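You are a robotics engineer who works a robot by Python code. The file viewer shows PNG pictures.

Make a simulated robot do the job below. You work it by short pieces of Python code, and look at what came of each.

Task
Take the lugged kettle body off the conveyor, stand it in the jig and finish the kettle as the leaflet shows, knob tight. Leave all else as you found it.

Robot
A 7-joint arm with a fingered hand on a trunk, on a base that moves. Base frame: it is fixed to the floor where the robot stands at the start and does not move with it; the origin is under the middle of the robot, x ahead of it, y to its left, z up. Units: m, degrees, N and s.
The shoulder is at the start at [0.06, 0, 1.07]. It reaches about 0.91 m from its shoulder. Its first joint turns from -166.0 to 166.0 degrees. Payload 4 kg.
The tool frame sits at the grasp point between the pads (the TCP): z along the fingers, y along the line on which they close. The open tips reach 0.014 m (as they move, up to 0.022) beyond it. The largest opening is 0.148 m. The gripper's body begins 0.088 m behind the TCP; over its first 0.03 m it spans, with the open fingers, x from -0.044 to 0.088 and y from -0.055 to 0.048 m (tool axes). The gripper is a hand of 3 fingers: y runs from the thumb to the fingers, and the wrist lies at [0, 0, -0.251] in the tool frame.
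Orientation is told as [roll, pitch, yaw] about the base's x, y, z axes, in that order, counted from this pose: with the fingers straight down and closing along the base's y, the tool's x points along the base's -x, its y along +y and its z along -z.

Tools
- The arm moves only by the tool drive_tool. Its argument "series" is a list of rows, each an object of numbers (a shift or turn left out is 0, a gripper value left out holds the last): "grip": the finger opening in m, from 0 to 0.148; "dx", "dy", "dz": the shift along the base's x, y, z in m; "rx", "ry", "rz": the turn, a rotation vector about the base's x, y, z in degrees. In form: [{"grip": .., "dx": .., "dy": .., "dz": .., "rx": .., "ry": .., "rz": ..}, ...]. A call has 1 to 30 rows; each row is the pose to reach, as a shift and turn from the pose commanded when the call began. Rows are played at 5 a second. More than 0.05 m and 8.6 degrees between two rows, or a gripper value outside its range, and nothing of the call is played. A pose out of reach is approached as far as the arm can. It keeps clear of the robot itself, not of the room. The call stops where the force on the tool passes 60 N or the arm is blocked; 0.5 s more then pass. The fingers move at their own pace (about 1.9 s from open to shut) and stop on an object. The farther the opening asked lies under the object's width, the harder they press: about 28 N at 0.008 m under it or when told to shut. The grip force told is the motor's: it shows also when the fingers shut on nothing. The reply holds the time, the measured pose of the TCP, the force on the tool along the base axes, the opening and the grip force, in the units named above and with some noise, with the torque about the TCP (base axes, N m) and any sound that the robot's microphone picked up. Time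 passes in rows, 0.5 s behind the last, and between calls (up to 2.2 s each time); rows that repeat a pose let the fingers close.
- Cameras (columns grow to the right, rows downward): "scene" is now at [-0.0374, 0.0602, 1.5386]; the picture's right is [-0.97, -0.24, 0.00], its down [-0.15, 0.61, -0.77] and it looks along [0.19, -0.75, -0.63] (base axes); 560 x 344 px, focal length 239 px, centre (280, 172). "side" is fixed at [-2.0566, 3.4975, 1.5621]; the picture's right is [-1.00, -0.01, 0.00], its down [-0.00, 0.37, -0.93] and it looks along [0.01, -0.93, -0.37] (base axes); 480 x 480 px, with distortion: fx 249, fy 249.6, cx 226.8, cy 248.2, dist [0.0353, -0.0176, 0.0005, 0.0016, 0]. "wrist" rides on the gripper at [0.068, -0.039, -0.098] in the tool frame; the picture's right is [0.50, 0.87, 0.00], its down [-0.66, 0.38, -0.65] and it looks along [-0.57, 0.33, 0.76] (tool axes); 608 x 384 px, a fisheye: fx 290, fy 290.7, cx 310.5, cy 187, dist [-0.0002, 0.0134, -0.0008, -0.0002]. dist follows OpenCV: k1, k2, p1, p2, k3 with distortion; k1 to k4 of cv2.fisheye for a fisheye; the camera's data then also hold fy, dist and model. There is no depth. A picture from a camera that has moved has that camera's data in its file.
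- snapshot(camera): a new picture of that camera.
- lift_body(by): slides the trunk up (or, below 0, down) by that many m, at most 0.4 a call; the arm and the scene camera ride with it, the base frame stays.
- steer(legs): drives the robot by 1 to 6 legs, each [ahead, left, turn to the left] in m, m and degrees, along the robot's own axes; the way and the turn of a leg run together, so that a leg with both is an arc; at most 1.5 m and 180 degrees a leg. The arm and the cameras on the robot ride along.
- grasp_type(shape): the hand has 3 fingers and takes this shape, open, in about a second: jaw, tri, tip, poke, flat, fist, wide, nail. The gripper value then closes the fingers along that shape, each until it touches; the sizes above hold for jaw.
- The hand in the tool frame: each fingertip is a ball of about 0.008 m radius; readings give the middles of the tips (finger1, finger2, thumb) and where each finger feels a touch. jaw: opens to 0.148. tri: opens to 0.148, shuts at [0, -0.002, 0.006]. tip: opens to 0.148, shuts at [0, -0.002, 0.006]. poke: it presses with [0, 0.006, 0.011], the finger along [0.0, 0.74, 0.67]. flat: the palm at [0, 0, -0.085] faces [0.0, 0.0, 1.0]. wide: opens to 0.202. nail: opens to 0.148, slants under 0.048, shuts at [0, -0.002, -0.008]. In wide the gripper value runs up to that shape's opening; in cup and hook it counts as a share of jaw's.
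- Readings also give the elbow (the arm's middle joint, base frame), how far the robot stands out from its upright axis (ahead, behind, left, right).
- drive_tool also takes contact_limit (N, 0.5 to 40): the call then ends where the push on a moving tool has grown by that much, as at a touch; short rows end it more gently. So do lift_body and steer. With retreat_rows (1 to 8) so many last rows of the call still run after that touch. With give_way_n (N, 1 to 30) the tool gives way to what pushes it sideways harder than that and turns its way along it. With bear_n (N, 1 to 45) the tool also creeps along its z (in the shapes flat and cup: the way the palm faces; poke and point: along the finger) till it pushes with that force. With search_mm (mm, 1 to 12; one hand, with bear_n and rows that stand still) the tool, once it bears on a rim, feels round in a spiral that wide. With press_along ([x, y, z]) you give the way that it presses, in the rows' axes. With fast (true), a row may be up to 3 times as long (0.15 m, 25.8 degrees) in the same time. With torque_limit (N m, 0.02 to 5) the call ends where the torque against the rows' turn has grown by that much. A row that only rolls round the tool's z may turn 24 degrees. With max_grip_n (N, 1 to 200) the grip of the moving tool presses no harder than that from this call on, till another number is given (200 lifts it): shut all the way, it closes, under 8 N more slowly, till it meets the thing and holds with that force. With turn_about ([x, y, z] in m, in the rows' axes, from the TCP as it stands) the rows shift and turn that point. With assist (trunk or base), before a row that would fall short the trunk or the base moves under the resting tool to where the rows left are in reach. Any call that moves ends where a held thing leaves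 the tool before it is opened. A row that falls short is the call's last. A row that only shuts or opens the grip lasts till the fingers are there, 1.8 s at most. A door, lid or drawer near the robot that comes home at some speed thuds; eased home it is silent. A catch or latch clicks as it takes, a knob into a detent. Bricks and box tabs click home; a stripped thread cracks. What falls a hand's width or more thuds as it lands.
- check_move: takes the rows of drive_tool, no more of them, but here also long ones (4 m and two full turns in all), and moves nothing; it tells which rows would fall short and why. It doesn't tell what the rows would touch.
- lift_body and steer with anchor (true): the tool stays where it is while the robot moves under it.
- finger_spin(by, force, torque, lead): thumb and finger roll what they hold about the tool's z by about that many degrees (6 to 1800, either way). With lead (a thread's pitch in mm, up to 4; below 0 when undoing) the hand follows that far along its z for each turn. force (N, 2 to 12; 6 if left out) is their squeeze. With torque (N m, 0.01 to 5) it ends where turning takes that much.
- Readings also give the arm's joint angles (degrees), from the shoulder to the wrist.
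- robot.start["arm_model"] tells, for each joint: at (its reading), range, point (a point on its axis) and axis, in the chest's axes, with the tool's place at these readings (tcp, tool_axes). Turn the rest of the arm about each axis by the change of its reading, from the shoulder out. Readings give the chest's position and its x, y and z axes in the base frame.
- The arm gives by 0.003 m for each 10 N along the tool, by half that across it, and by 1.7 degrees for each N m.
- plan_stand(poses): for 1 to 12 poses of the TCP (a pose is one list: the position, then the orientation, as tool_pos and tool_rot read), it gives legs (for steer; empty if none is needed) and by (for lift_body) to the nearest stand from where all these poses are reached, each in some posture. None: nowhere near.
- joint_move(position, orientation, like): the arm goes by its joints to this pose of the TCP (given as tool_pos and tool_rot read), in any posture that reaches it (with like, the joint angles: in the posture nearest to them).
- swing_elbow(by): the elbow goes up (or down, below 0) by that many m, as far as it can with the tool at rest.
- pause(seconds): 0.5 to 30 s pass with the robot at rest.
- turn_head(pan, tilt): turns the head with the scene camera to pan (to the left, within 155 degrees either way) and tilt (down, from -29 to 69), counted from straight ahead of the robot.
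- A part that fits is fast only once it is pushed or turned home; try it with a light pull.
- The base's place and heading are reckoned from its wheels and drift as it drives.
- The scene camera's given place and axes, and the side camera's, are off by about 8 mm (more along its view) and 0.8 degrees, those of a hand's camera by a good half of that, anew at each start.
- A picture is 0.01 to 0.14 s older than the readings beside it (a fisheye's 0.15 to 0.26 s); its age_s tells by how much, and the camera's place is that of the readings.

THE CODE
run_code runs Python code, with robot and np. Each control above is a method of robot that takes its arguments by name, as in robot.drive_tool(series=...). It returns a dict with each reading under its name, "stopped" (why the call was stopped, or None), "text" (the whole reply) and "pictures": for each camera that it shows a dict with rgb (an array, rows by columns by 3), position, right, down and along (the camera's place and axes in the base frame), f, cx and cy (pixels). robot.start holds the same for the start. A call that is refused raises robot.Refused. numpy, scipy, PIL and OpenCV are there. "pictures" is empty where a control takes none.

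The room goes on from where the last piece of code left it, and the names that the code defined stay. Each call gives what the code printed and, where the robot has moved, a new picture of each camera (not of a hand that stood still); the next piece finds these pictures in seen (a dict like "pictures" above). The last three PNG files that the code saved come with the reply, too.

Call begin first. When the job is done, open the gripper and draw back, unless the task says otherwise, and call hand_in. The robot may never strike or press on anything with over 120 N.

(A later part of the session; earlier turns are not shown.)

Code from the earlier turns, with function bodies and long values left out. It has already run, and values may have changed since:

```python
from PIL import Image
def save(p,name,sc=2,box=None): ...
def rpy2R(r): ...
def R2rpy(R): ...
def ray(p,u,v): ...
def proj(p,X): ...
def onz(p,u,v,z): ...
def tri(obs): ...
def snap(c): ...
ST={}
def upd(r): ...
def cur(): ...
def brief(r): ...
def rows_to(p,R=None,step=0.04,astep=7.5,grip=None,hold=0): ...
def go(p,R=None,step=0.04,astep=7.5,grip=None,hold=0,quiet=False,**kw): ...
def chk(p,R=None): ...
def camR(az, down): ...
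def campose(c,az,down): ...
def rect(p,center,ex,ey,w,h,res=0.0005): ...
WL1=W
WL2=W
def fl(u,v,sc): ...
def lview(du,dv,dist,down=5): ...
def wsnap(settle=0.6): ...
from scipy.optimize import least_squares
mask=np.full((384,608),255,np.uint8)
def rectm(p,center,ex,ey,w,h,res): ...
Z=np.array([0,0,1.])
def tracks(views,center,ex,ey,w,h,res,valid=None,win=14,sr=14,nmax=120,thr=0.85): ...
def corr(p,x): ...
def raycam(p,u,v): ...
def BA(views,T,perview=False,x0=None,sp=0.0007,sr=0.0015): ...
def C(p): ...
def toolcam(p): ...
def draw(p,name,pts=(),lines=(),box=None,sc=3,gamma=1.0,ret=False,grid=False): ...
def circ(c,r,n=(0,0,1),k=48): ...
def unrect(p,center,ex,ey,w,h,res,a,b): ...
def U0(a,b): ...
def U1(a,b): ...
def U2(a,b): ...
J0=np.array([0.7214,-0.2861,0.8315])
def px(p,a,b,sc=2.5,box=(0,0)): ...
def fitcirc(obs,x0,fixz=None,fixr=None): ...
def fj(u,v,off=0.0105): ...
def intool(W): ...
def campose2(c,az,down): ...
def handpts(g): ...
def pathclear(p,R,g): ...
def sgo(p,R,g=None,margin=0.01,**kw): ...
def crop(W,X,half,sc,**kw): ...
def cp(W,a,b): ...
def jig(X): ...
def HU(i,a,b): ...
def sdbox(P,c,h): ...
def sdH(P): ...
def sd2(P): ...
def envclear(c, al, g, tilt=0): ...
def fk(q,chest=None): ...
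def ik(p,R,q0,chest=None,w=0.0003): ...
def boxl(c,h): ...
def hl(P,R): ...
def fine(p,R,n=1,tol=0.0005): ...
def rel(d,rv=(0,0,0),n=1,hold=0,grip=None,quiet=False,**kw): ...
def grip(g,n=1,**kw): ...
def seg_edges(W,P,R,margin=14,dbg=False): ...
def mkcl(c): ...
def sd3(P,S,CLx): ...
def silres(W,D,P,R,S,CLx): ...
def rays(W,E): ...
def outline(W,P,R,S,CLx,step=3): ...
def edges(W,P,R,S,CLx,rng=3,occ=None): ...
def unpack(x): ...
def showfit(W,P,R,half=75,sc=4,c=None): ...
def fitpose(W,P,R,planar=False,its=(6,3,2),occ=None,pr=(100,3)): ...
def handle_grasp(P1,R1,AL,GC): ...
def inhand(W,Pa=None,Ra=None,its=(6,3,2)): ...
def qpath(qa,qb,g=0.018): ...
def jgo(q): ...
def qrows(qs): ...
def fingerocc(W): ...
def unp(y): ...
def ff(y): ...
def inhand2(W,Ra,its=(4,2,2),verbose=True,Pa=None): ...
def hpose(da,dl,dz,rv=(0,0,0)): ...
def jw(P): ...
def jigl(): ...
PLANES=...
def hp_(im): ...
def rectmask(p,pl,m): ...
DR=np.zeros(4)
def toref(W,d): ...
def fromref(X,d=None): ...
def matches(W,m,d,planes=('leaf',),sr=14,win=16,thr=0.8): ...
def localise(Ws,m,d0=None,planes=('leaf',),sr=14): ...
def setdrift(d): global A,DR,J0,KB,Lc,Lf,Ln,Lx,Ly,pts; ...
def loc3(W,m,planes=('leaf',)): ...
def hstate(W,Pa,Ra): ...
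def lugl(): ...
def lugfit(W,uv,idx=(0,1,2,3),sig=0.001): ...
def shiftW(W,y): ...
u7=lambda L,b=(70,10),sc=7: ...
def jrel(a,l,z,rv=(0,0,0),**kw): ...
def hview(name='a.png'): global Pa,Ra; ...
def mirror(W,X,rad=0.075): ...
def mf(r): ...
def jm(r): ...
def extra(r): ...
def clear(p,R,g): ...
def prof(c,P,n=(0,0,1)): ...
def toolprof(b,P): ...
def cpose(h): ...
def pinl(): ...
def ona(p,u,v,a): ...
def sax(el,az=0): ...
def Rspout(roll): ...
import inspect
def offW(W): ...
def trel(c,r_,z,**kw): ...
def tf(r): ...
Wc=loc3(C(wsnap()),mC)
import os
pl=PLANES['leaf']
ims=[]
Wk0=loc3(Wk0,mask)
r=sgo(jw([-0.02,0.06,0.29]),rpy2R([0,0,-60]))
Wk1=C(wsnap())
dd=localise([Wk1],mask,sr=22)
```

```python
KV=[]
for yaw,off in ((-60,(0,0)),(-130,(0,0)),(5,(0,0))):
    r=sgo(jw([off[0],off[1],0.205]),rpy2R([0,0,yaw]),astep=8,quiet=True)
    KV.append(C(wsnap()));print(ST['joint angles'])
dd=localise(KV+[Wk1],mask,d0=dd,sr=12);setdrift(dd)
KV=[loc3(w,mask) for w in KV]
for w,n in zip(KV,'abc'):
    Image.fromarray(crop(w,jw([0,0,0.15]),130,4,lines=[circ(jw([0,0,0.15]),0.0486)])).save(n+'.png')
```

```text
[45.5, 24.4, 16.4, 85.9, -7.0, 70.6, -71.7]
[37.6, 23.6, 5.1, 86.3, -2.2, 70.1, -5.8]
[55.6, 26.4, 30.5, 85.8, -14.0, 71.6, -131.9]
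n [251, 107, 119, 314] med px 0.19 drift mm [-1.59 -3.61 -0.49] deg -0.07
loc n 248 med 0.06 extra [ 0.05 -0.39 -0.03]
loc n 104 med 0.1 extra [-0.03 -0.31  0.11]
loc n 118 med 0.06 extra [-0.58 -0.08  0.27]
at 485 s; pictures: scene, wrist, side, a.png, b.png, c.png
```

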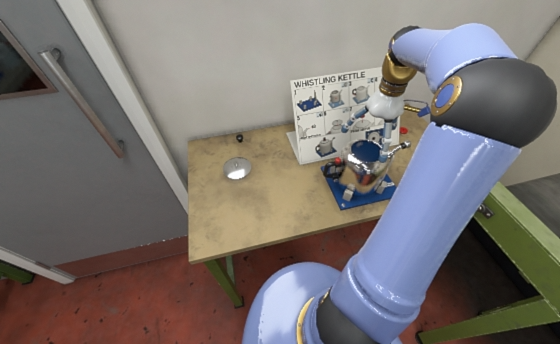

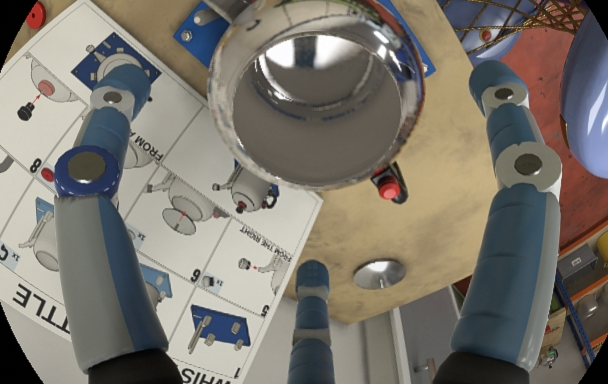

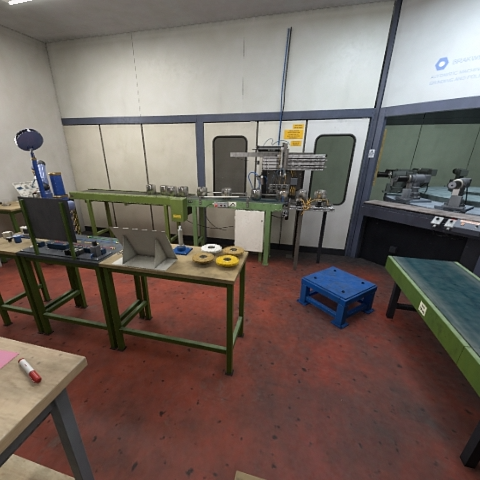

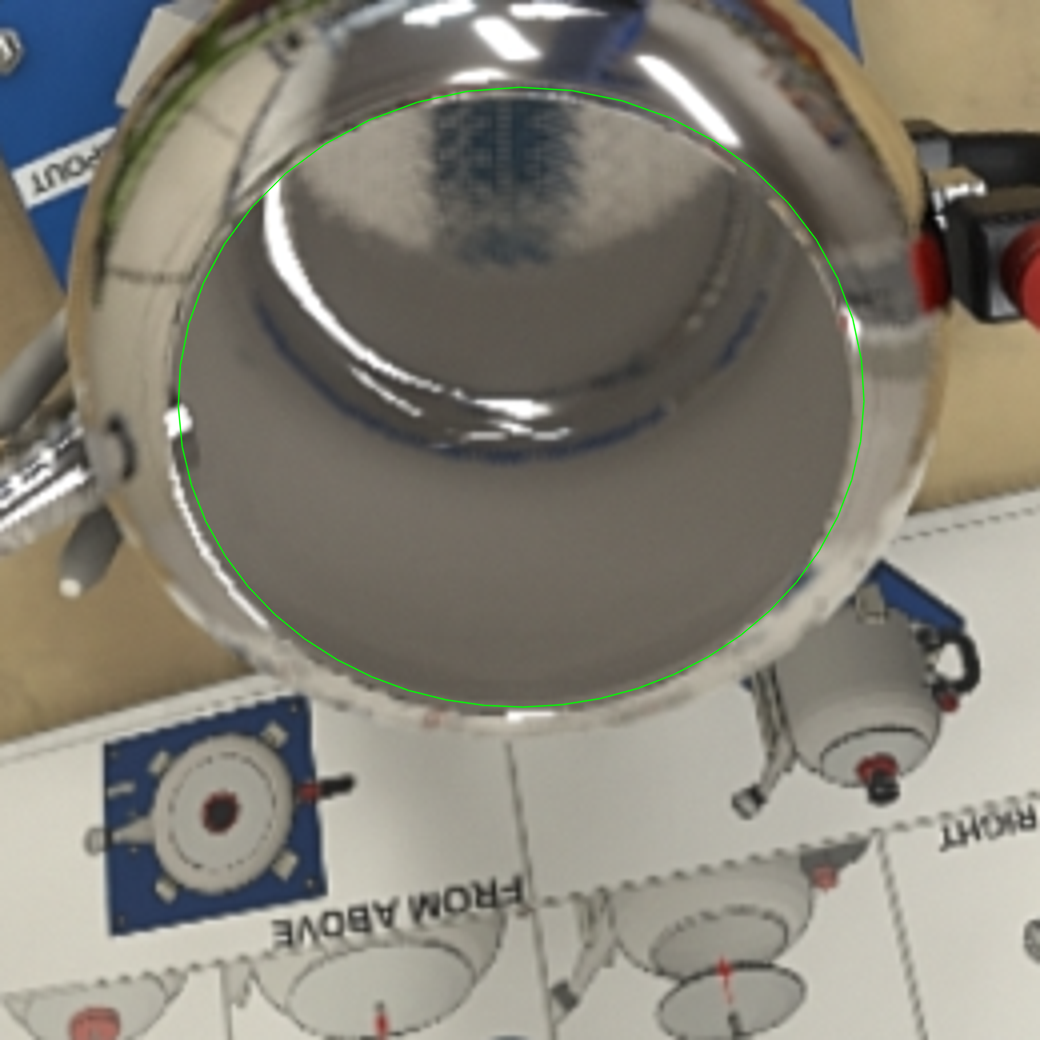

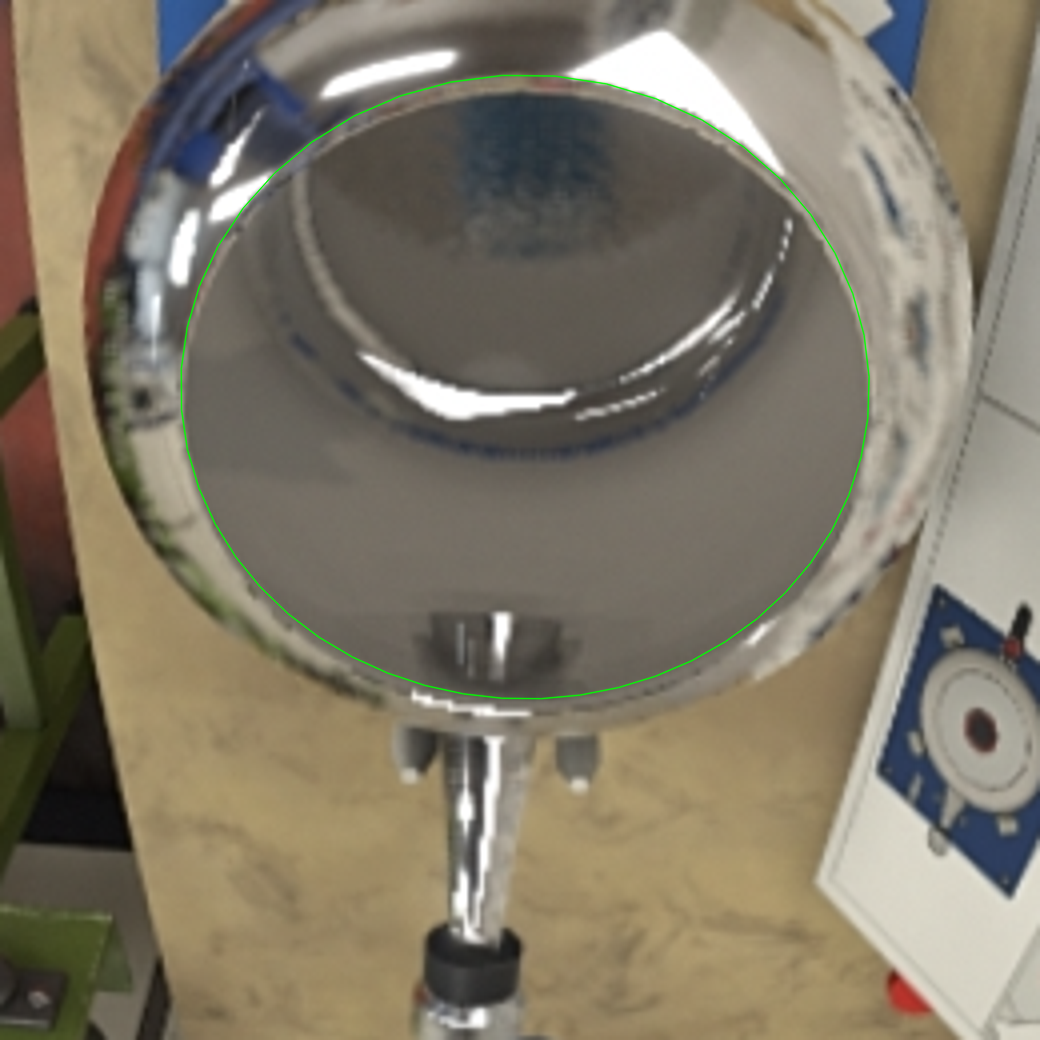

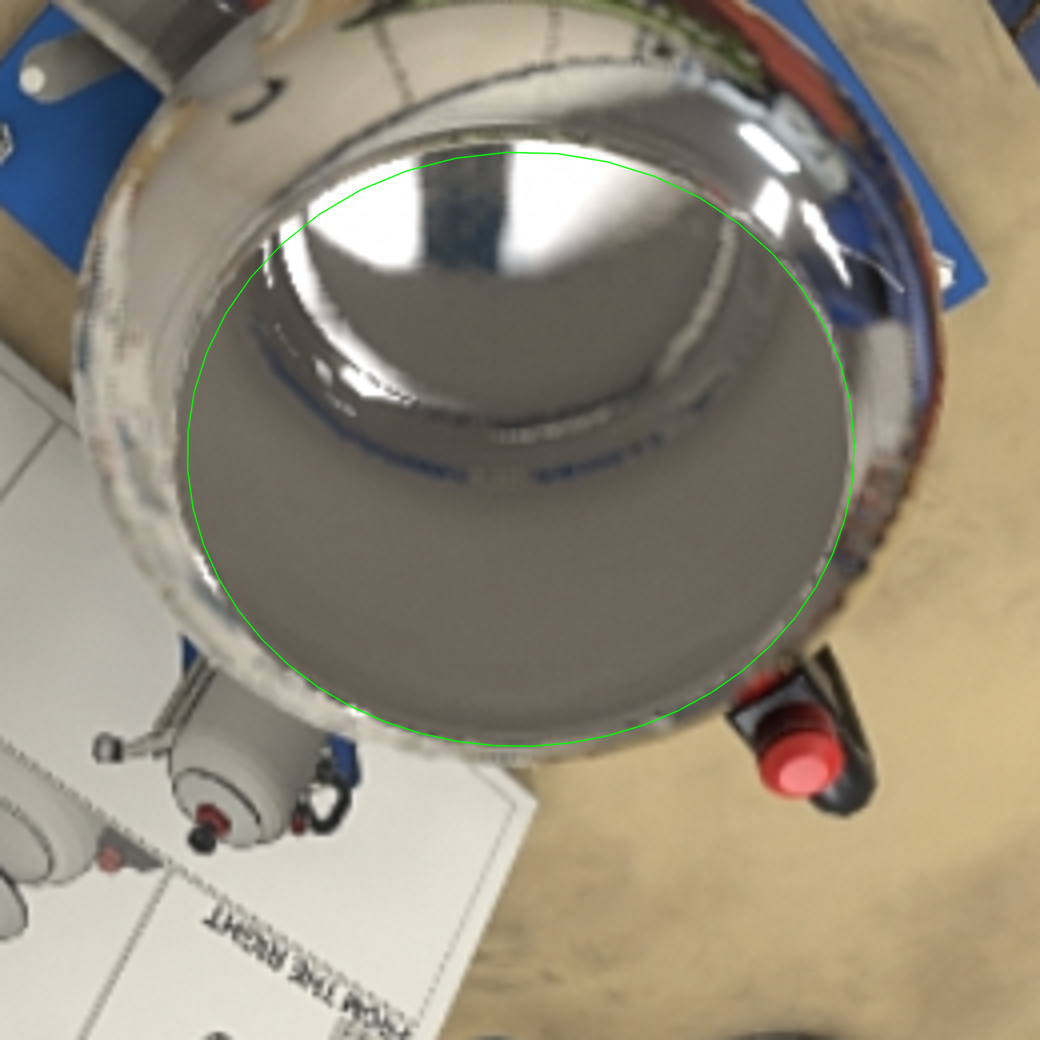

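```python
obs=[cp(KV[0],*p) for p in [(520,97),(180,410),(850,380),(520,703)]]+[cp(KV[1],*p) for p in [(525,93),(188,390),(866,400),(525,700)]]+[cp(KV[2],*p) for p in [(515,141),(182,440),(847,440),(515,732)]]
def circfit(obs,c0,r0,fixz=None):
    def f(x):
        out=[]
        for w,u,v in obs:
            o,d=ray(w,u,v);z=x[2] if fixz is None else fixz;X=o+d*(z-o[2])/d[2];out.append((np.linalg.norm(X[:2]-x[:2])-x[3])*1e3)
        return np.r_[out,(x[2]-c0[2])*1e-3]
    so=least_squares(f,np.r_[c0,r0],x_scale=0.001);x=so.x
    if fixz is not None: x[2]=fixz
    print('jig',np.round(jig(x[:3])*1e3,1),'r',round(x[3]*1e3,2),'res',so.fun.round(1));return x[:3],x[3]
KO,KR=circfit(obs,jw([0,0,0.15]),0.048)
KOj=jig(KO)
r=sgo(jw([0.0,0.1,0.25]),rpy2R([0,0,-30]),quiet=True)
r=sgo(jw([0.159,0.393,0.16]),rpy2R([0,0,-45]),quiet=True)
r=sgo(jw([0.159,0.393,0.09]),rpy2R([0,0,-45]));print(ST['joint angles'])
LV=[C(wsnap())]
Image.fromarray(crop(LV[0],jw([0.159,0.393,0.0]),100,5)).save('a.png')
```

```text
jig [  0.3  -1.6 148.7] r 48.18 res [-0.4 -0.9  0.4  0.1 -0.6 -0.   0.4  0.2  0.5  0.1  0.8 -0.5 -0. ]
t 489.4 pos [0.9758, 0.0572, 0.9194] rot [0.0, -0.3, -45.0] F [1.1, 0.6, 0.0] M [-0.02, 0.0, -0.01] gap 0.1467 gf 0.0 stop None
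   >> joints allow a turn about the tool's z of: [230.0, -150.0]
[1.6, 49.6, 26.3, 66.9, -21.4, 67.9, -34.0]
at 490 s; pictures: scene, wrist, side, a.png
```

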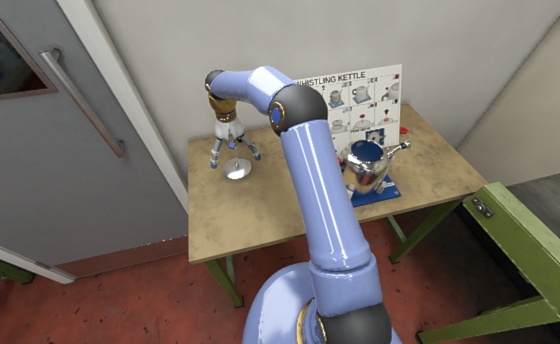

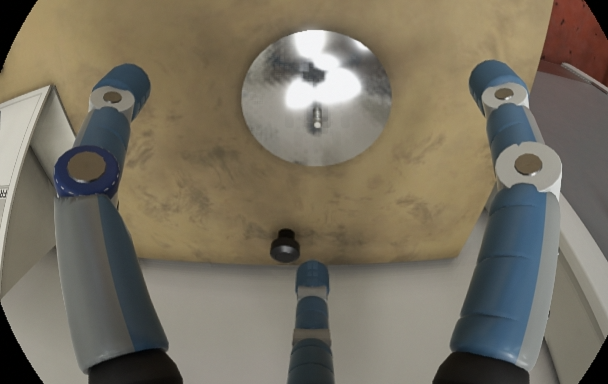

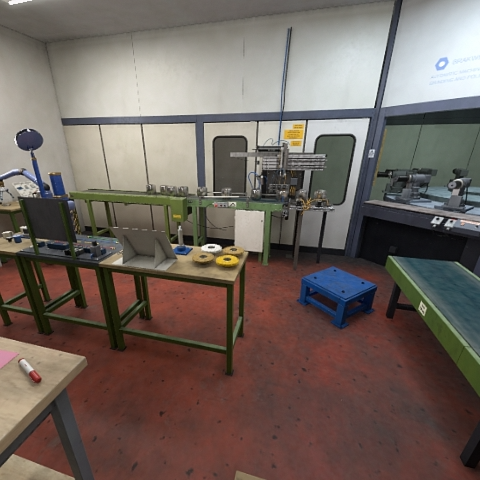

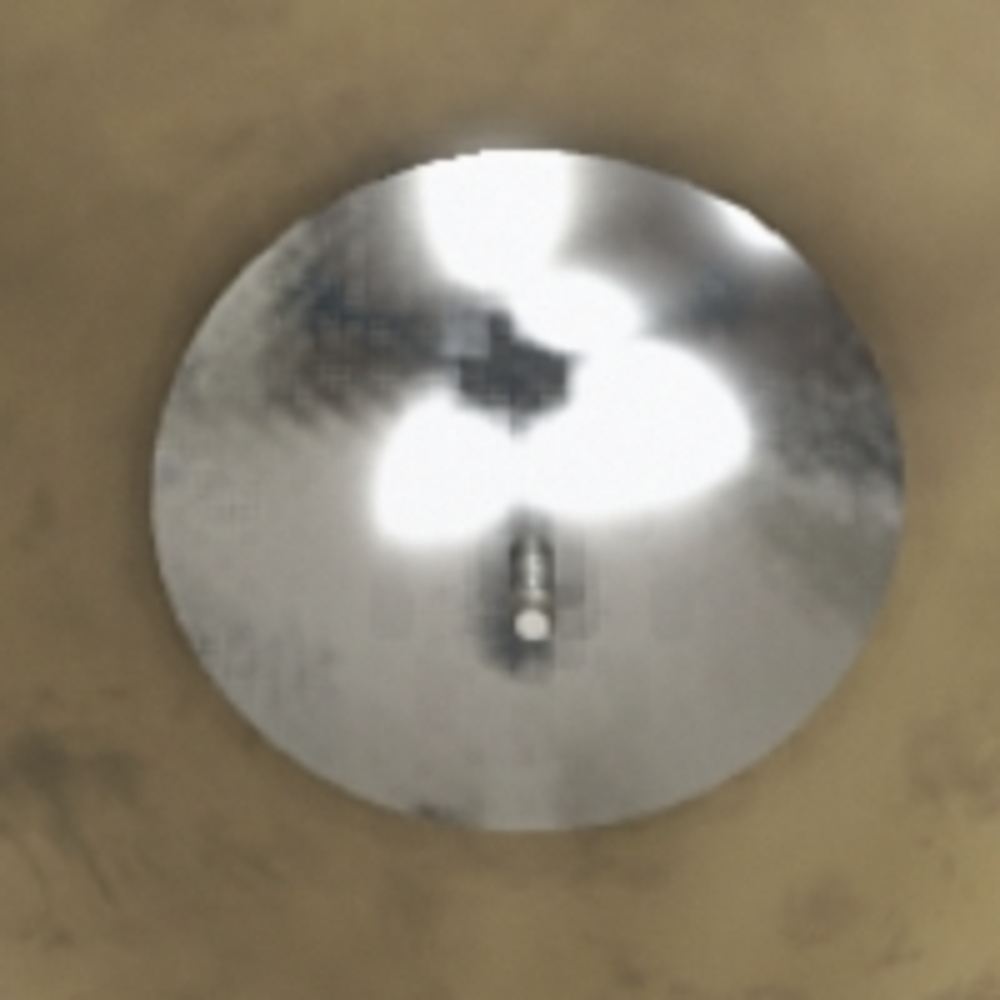

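```python
for yaw in (-135,45):
    r=sgo(jw([0.159,0.393,0.07]),rpy2R([0,0,yaw]),astep=8,quiet=True)
    LV.append(C(wsnap()));print(ST['joint angles'])
for w,n in zip(LV[1:],'bc'):
    Image.fromarray(crop(w,jw([0.159,0.393,0.0]),100,5)).save(n+'.png')
```

```text
[-9.1, 48.4, 6.1, 67.9, -5.1, 63.7, 46.9]
[-45.7, 86.3, -99.3, 68.3, 89.9, 100.2, 172.8]
at 499 s; pictures: scene, wrist, side, b.png, c.png
```

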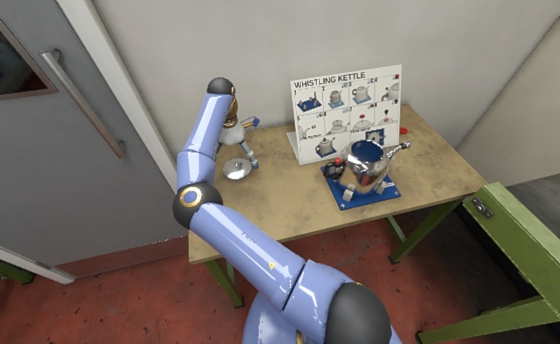

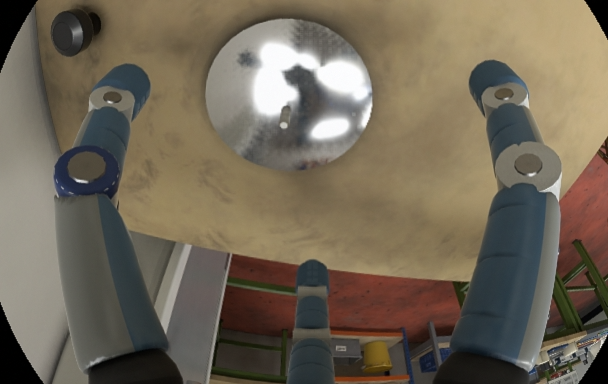

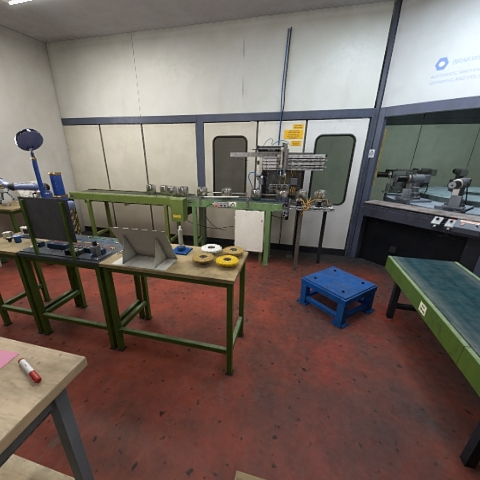

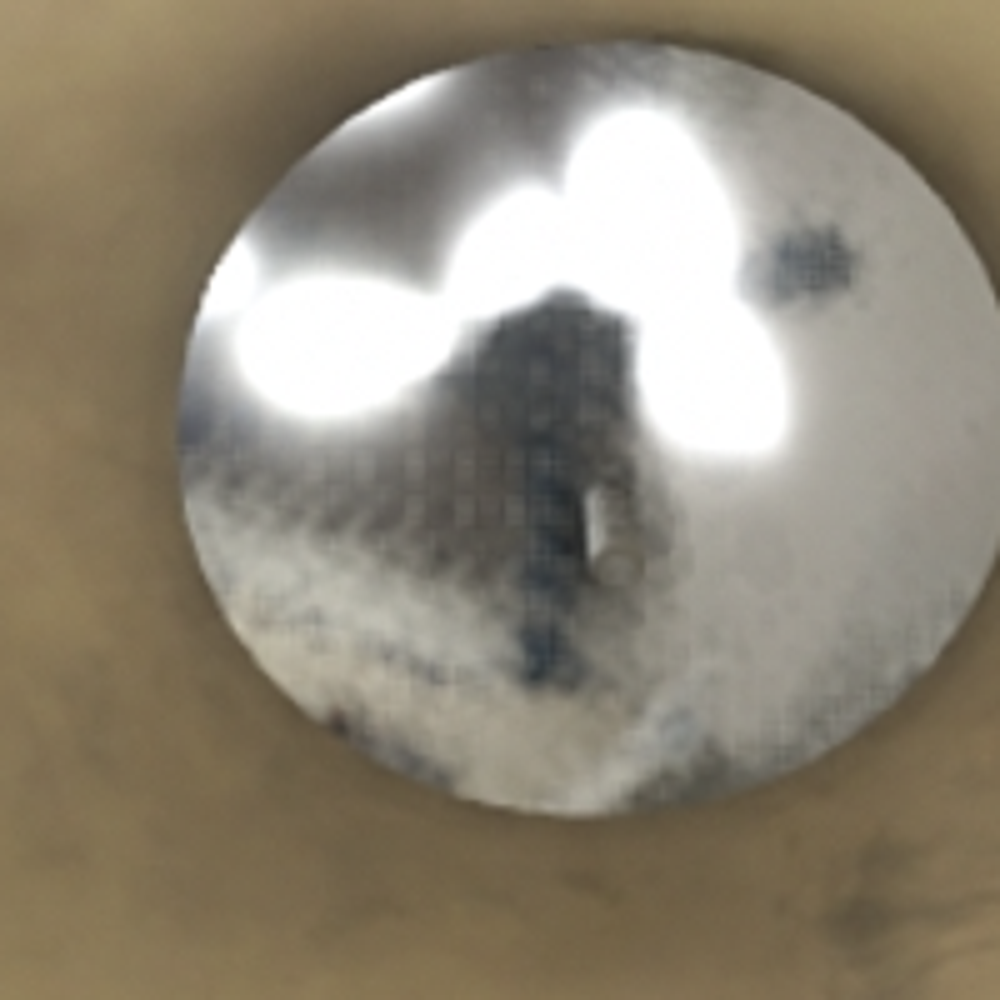

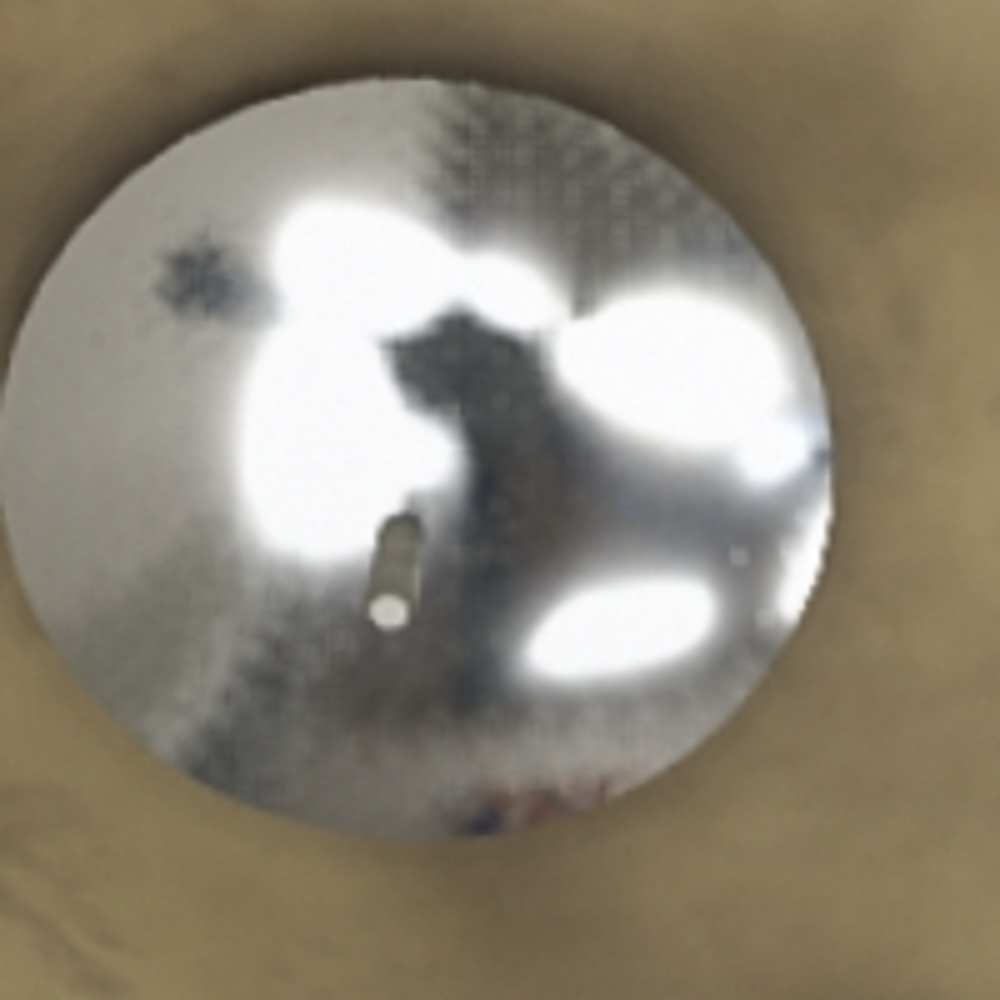

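```python
print(ST['elbow'],jig(ST['elbow']))
STp,e=tri([cp(LV[0],533,625),cp(LV[1],617,565),cp(LV[2],388,611)]);print(np.round(jig(STp)*1e3,1),e)
obs=[cp(LV[0],*p) for p in [(528,149),(152,495),(907,495),(525,831),(250,255),(810,255),(260,735),(800,737)]]+[cp(LV[1],*p) for p in [(600,40),(178,435),(575,817),(300,160),(900,150),(300,705),(900,690)]]+[cp(LV[2],*p) for p in [(410,78),(833,480),(430,840),(120,187),(720,205),(100,715),(720,725)]]
LC,LR=circfit(obs,jw([0.16,0.40,0.0]),0.05)
for yaw in (135,-135,-45):
    r=sgo(jw([0.159,0.393,0.08]),rpy2R([0,0,yaw]),astep=8,quiet=True);print(ST['joint angles'],ST['elbow'])
```

```text
[0.6956, 0.2176, 1.0965] [-0.1524  0.4771  0.2645]
[171.2 397.   26. ] [1.0, 1.0, 1.0]
jig [171.2 397.   -1.8] r 53.07 res [-0.3  0.1 -0.4 -0.1  0.6  0.2  0.7  0.9 -0.1 -0.6  0.  -0.4  0.4 -0.6
 -0.8 -0.1  0.6 -0.3 -0.8  0.4  0.2  0.2 -0. ]
[-45.6, 81.8, -94.8, 67.3, 84.6, 97.5, 98.9] [0.6955, 0.2126, 1.1173]
[-45.9, 80.7, -93.3, 67.2, 82.5, 96.4, 9.6] [0.6919, 0.2158, 1.125]
[-46.0, 78.5, -90.0, 67.4, 79.5, 94.3, -80.3] [0.6915, 0.2149, 1.1308]
at 507 s; pictures: scene, wrist, side
```

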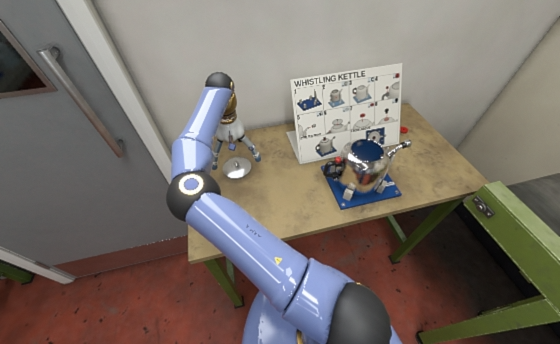

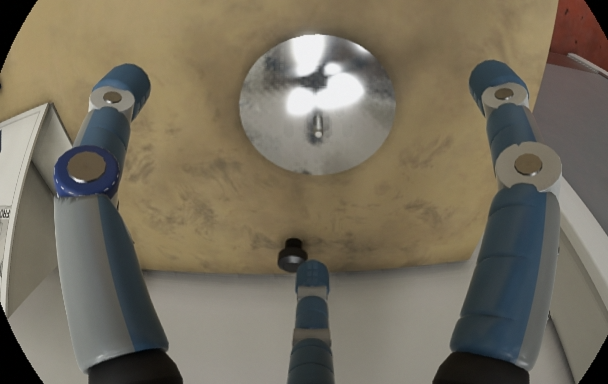

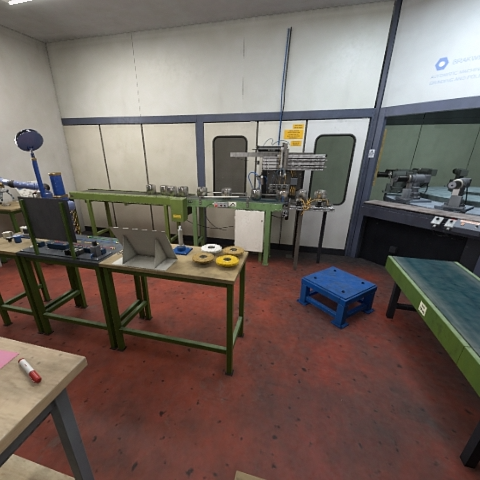

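```python
r=upd(robot.swing_elbow(by=0.25));print(ST['joint angles'],ST['elbow'],r['stopped'])
W=C(wsnap());LV.append(W)
LS=[circ(np.r_[STp[:2],J0[2]+z],0.003) for z in (0.026,0.016,0.008)]
Image.fromarray(np.hstack([crop(w,STp-Z*0.01,25,10,lines=LS) for w in (LV[0],LV[2],LV[3])])).save('a.png')
Kn=jw([0.318,0.365,0.005])
Image.fromarray(np.hstack([crop(w,Kn,35,7,gamma=0.6) for w in (LV[0],LV[2],LV[3])])).save('b.png')
print(proj(LV[1],Kn))
Image.fromarray(crop(LV[1],Kn,35,7,gamma=0.6)).save('c.png')
```

```text
[-19.5, 48.1, -12.7, 67.8, 10.4, 65.0, -51.7] [0.669, 0.0871, 1.2647] None
[[514.8041 147.9756]]
at 510 s; pictures: scene, wrist, side, a.png, b.png, c.png
```

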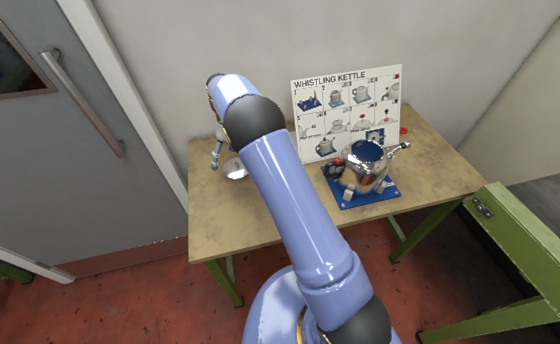

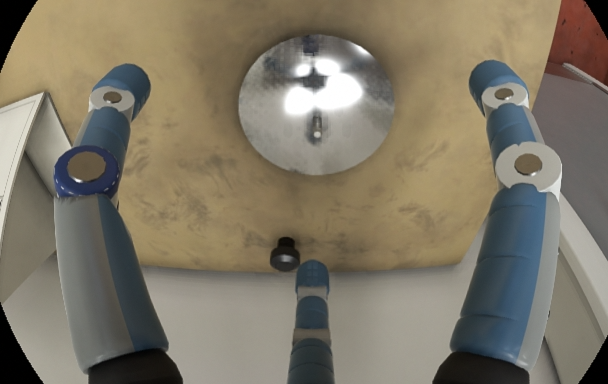

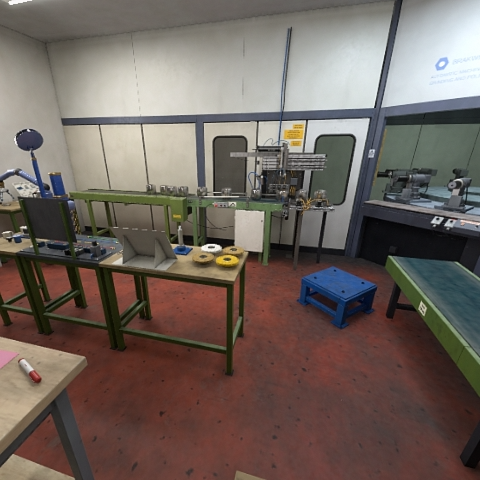

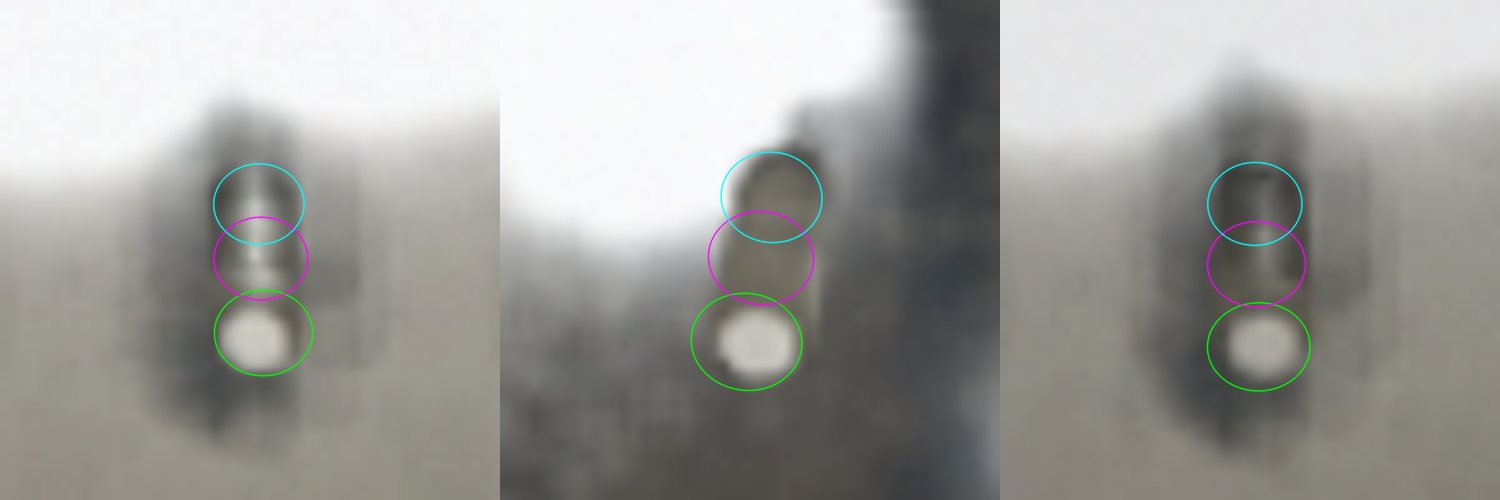

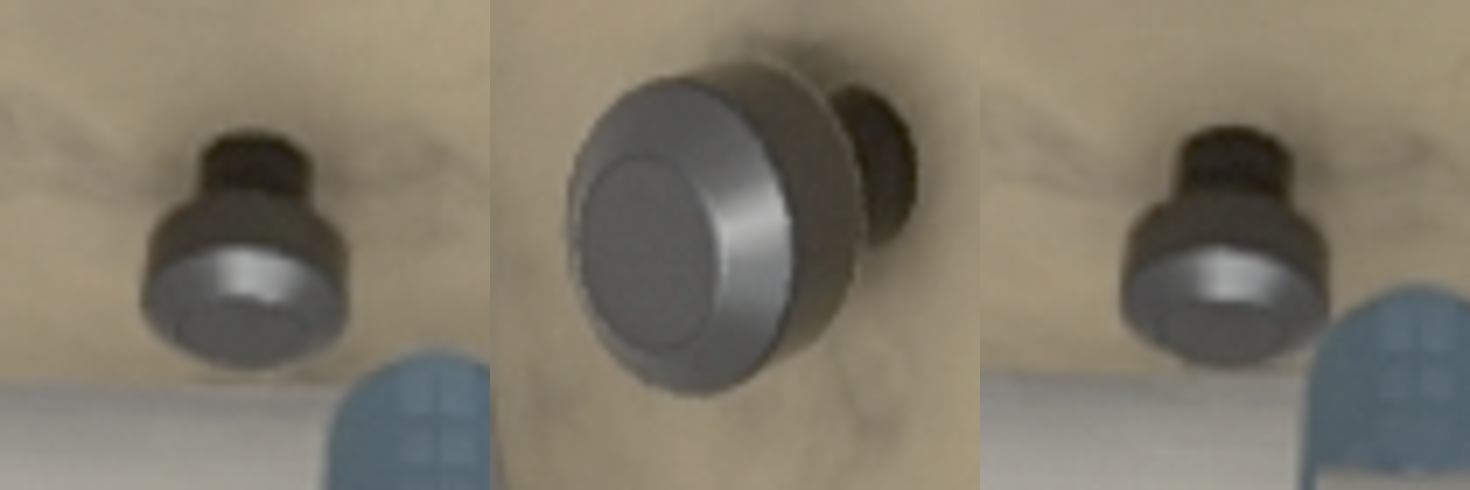

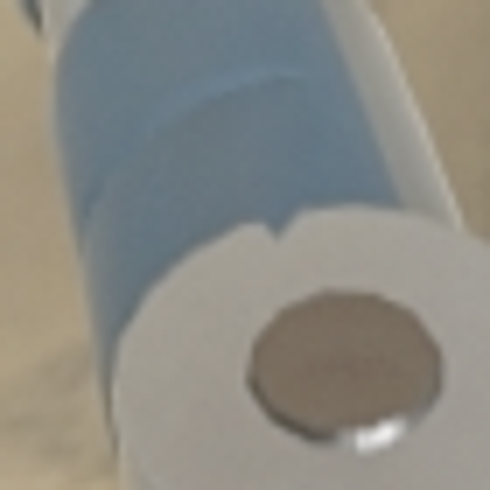

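```python
obs=[cp(LV[0],*p) for p in [(245,322)]]
KT,e=tri([cp(LV[0],245,322),cp(LV[2],648,252),cp(LV[3],1222,327)]);print('knob top',np.round(jig(KT)*1e3,1),e)
Rl=rpy2R([0,0,-45])
pl_=np.r_[STp[:2],J0[2]+0.055]
r=go(pl_,Rl,grip=0.03,hold=6)
W=fine(pl_,Rl)
Image.fromarray(crop(W,STp,60,6,pts=[STp])).save('a.png')
```

```text
knob top [318.9 364.5  16.8] [0.4, 0.5, 0.2]
t 511.5 pos [0.9901, 0.0589, 0.8881] rot [0.0, 0.4, -44.9] F [-0.3, 0.2, 0.6] M [0.05, 0.0, 0.0] gap 0.0447 gf 0.0 stop None
   >> mean force: [-0.07, 0.06, 0.08]
   >> joints allow a turn about the tool's z of: [240.0, -140.0]
fine err mm [ 1.  -0.   0.6] [-0.1  0.1 -0.1]
at 513 s; pictures: scene, wrist, side, a.png
```

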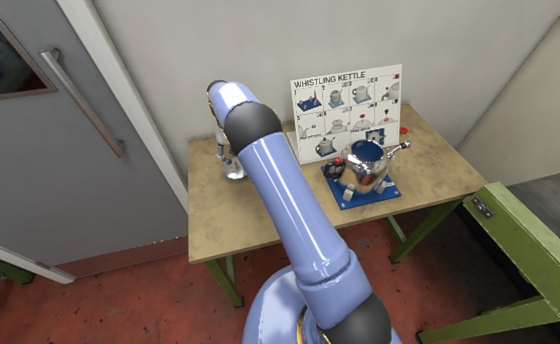

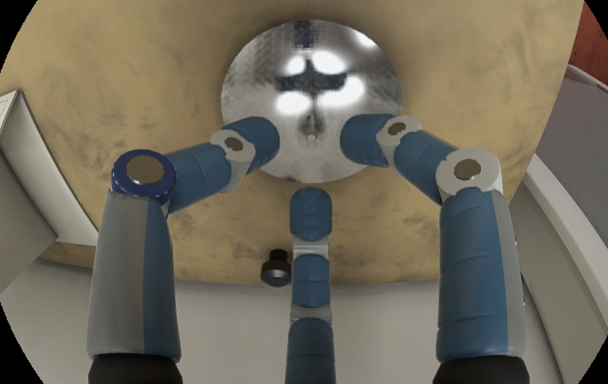

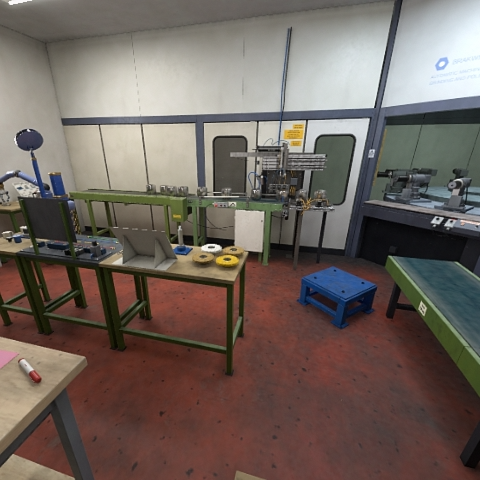

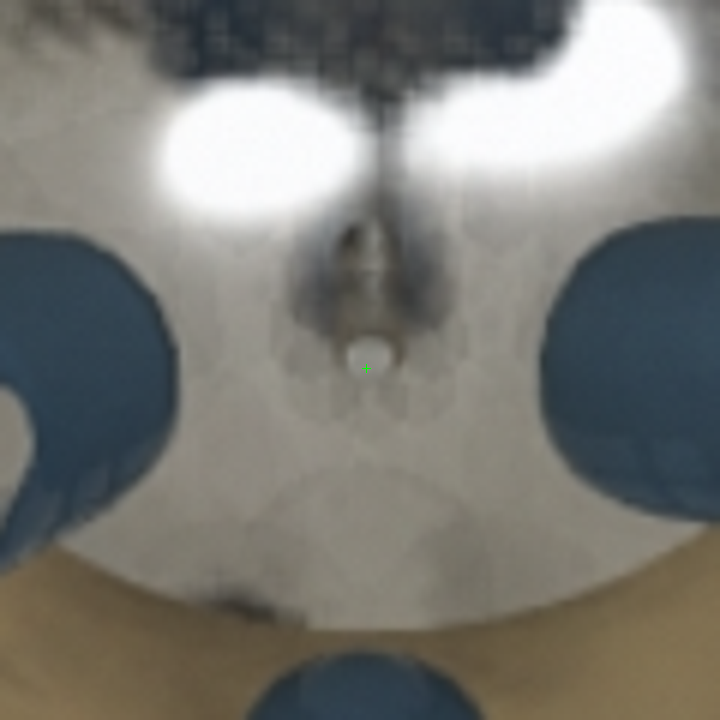

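```python
r=grip(0.018,n=2)
r=rel([0,0,-0.022],n=3)
r=rel([0,0,-0.015],n=10,contact_limit=2);print(jig(cur()[0]))
W=C(wsnap());print(jig(W['tp']),mf(ST))
Image.fromarray(crop(toolcam(W),[0,0,0.006],50,7,lines=[[[0,0,-0.01],[0,0,0.02]]])).save('a.png')
```

```text
t 514.4 pos [0.9877, 0.0586, 0.8852] rot [0.1, 0.0, -44.8] F [-0.3, -0.1, 0.6] M [0.01, 0.02, 0.0] gap 0.0165 gf 0.0 stop None
   >> mean force: [-0.2, 0.12, -0.11]
   >> joints allow a turn about the tool's z of: [240.0, -140.0]
   tips [[0.0131, 0.0068, 0.0043], [-0.0118, 0.0068, 0.0052], [0.0001, -0.0163, 0.0062]]
t 515.4 pos [0.9879, 0.0577, 0.865] rot [0.1, 0.1, -44.8] F [-0.2, -0.3, 0.1] M [-0.02, -0.01, 0.0] gap 0.0171 gf 0.0 stop None
   >> joints allow a turn about the tool's z of: [250.0, -140.0]
t 517.9 pos [0.9888, 0.0575, 0.8534] rot [0.1, 0.0, -44.8] F [1.0, 0.6, 1.2] M [0.0, -0.02, -0.01] gap 0.0182 gf 0.1 stop stopped in row 10: the force on the tool changed by as much as was asked; the commanded pose now lies on the row's line, as far along as the tool got
   >> touch: [-, [-0.0121, 0.0064, 0.0155], -]
   >> joints allow a turn about the tool's z of: [250.0, -150.0]
   >> stopped in row 10: the force on the tool changed by as much as was asked; the commanded pose now lies on the row's line, as far along as the tool got
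[0.1717 0.396  0.0214]
[0.172  0.3962 0.0214] [-0.0571  0.1401  0.59  ]
at 518 s; pictures: scene, wrist, side, a.png
```

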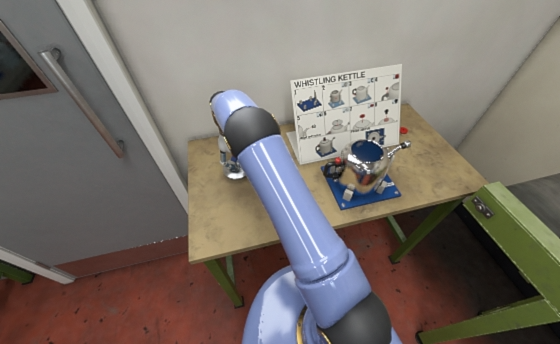

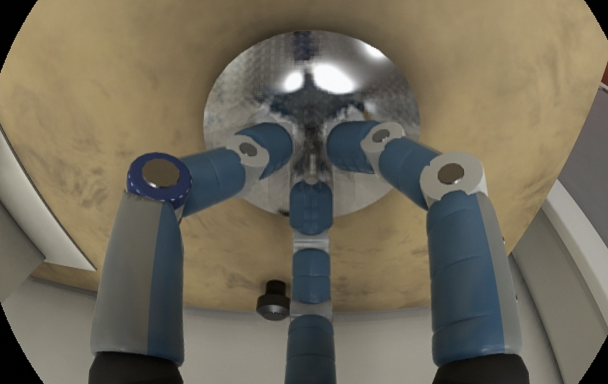

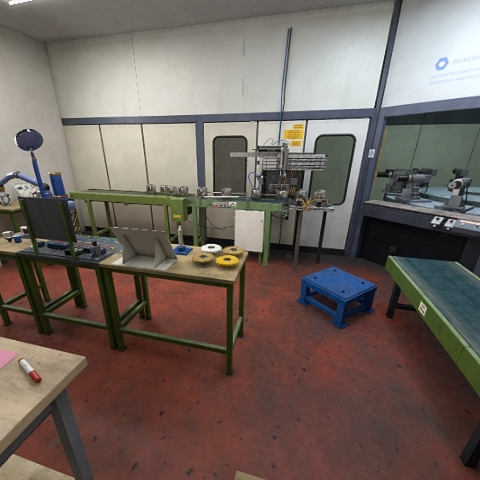

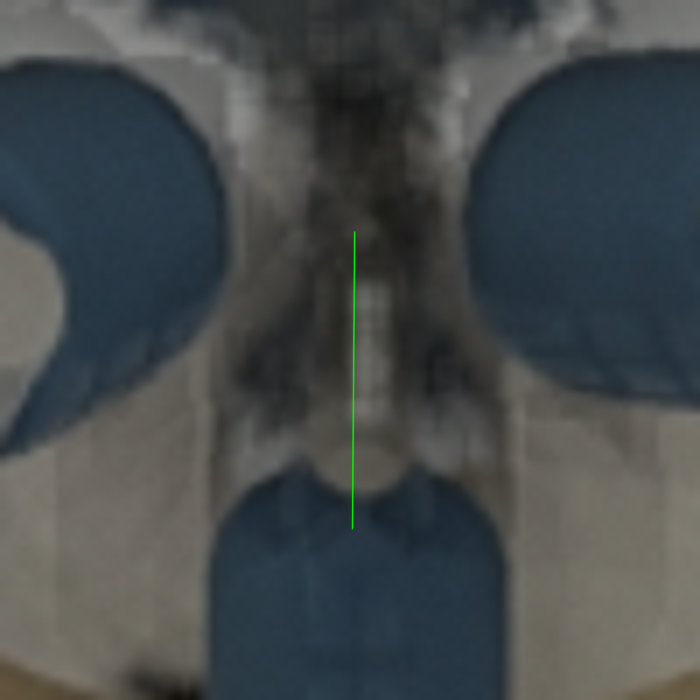

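```python
r=rel([0,0,0.0015],hold=1,quiet=True)
r=grip(0.0,n=4,max_grip_n=15)
Wl0=C(wsnap());print(jig(Wl0['tp']),mf(ST))
r=rel([0,0,0.008],n=4,hold=4)
Wl1=C(wsnap(1.0));print(jig(Wl1['tp']),mf(ST))
def lidlines(zr): return [circ([0,0,zr],0.053)]
zr=jig(Wl0['tp'])[2]+0.0018
Image.fromarray(np.hstack([crop(toolcam(w),[0,0,0.02],125,3,lines=lidlines(zr)) for w in (Wl0,Wl1)])).save('a.png')
```

```text
t 520.8 pos [0.9888, 0.0582, 0.8538] rot [0.1, 0.1, -44.8] F [0.3, -0.6, 0.1] M [0.01, -0.02, 0.03] gap 0.001 gf 10.6 stop None
   >> mean force: [0.11, 0.01, 0.19]
   >> touch: [[0.0026, 0.0022, 0.0061], [-0.0026, 0.0006, 0.0047], [-0.0004, -0.0017, 0.0056]]
   >> joints allow a turn about the tool's z of: [250.0, -150.0]
   tips [[0.0078, 0.0049, 0.006], [-0.0064, 0.0026, 0.0046], [-0.0008, -0.008, 0.0061]]
[0.1716 0.3966 0.0226] [-0.1349 -0.3554 -0.17  ]
t 523.1 pos [0.9885, 0.0583, 0.8625] rot [0.1, 0.0, -44.8] F [-0.2, 1.2, -1.4] M [0.01, -0.01, 0.0] gap 0.001 gf 10.8 stop None
   >> mean force: [0.11, 0.27, -0.61]
   >> touch: [[0.0023, 0.0022, 0.0057], [-0.0018, 0.0004, 0.0045], [0.0003, -0.0019, 0.0065]]
   >> joints allow a turn about the tool's z of: [250.0, -150.0]
[0.1709 0.3969 0.0301] [-0.0194 -0.005  -0.45  ]
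at 524 s; pictures: scene, wrist, side, a.png
```

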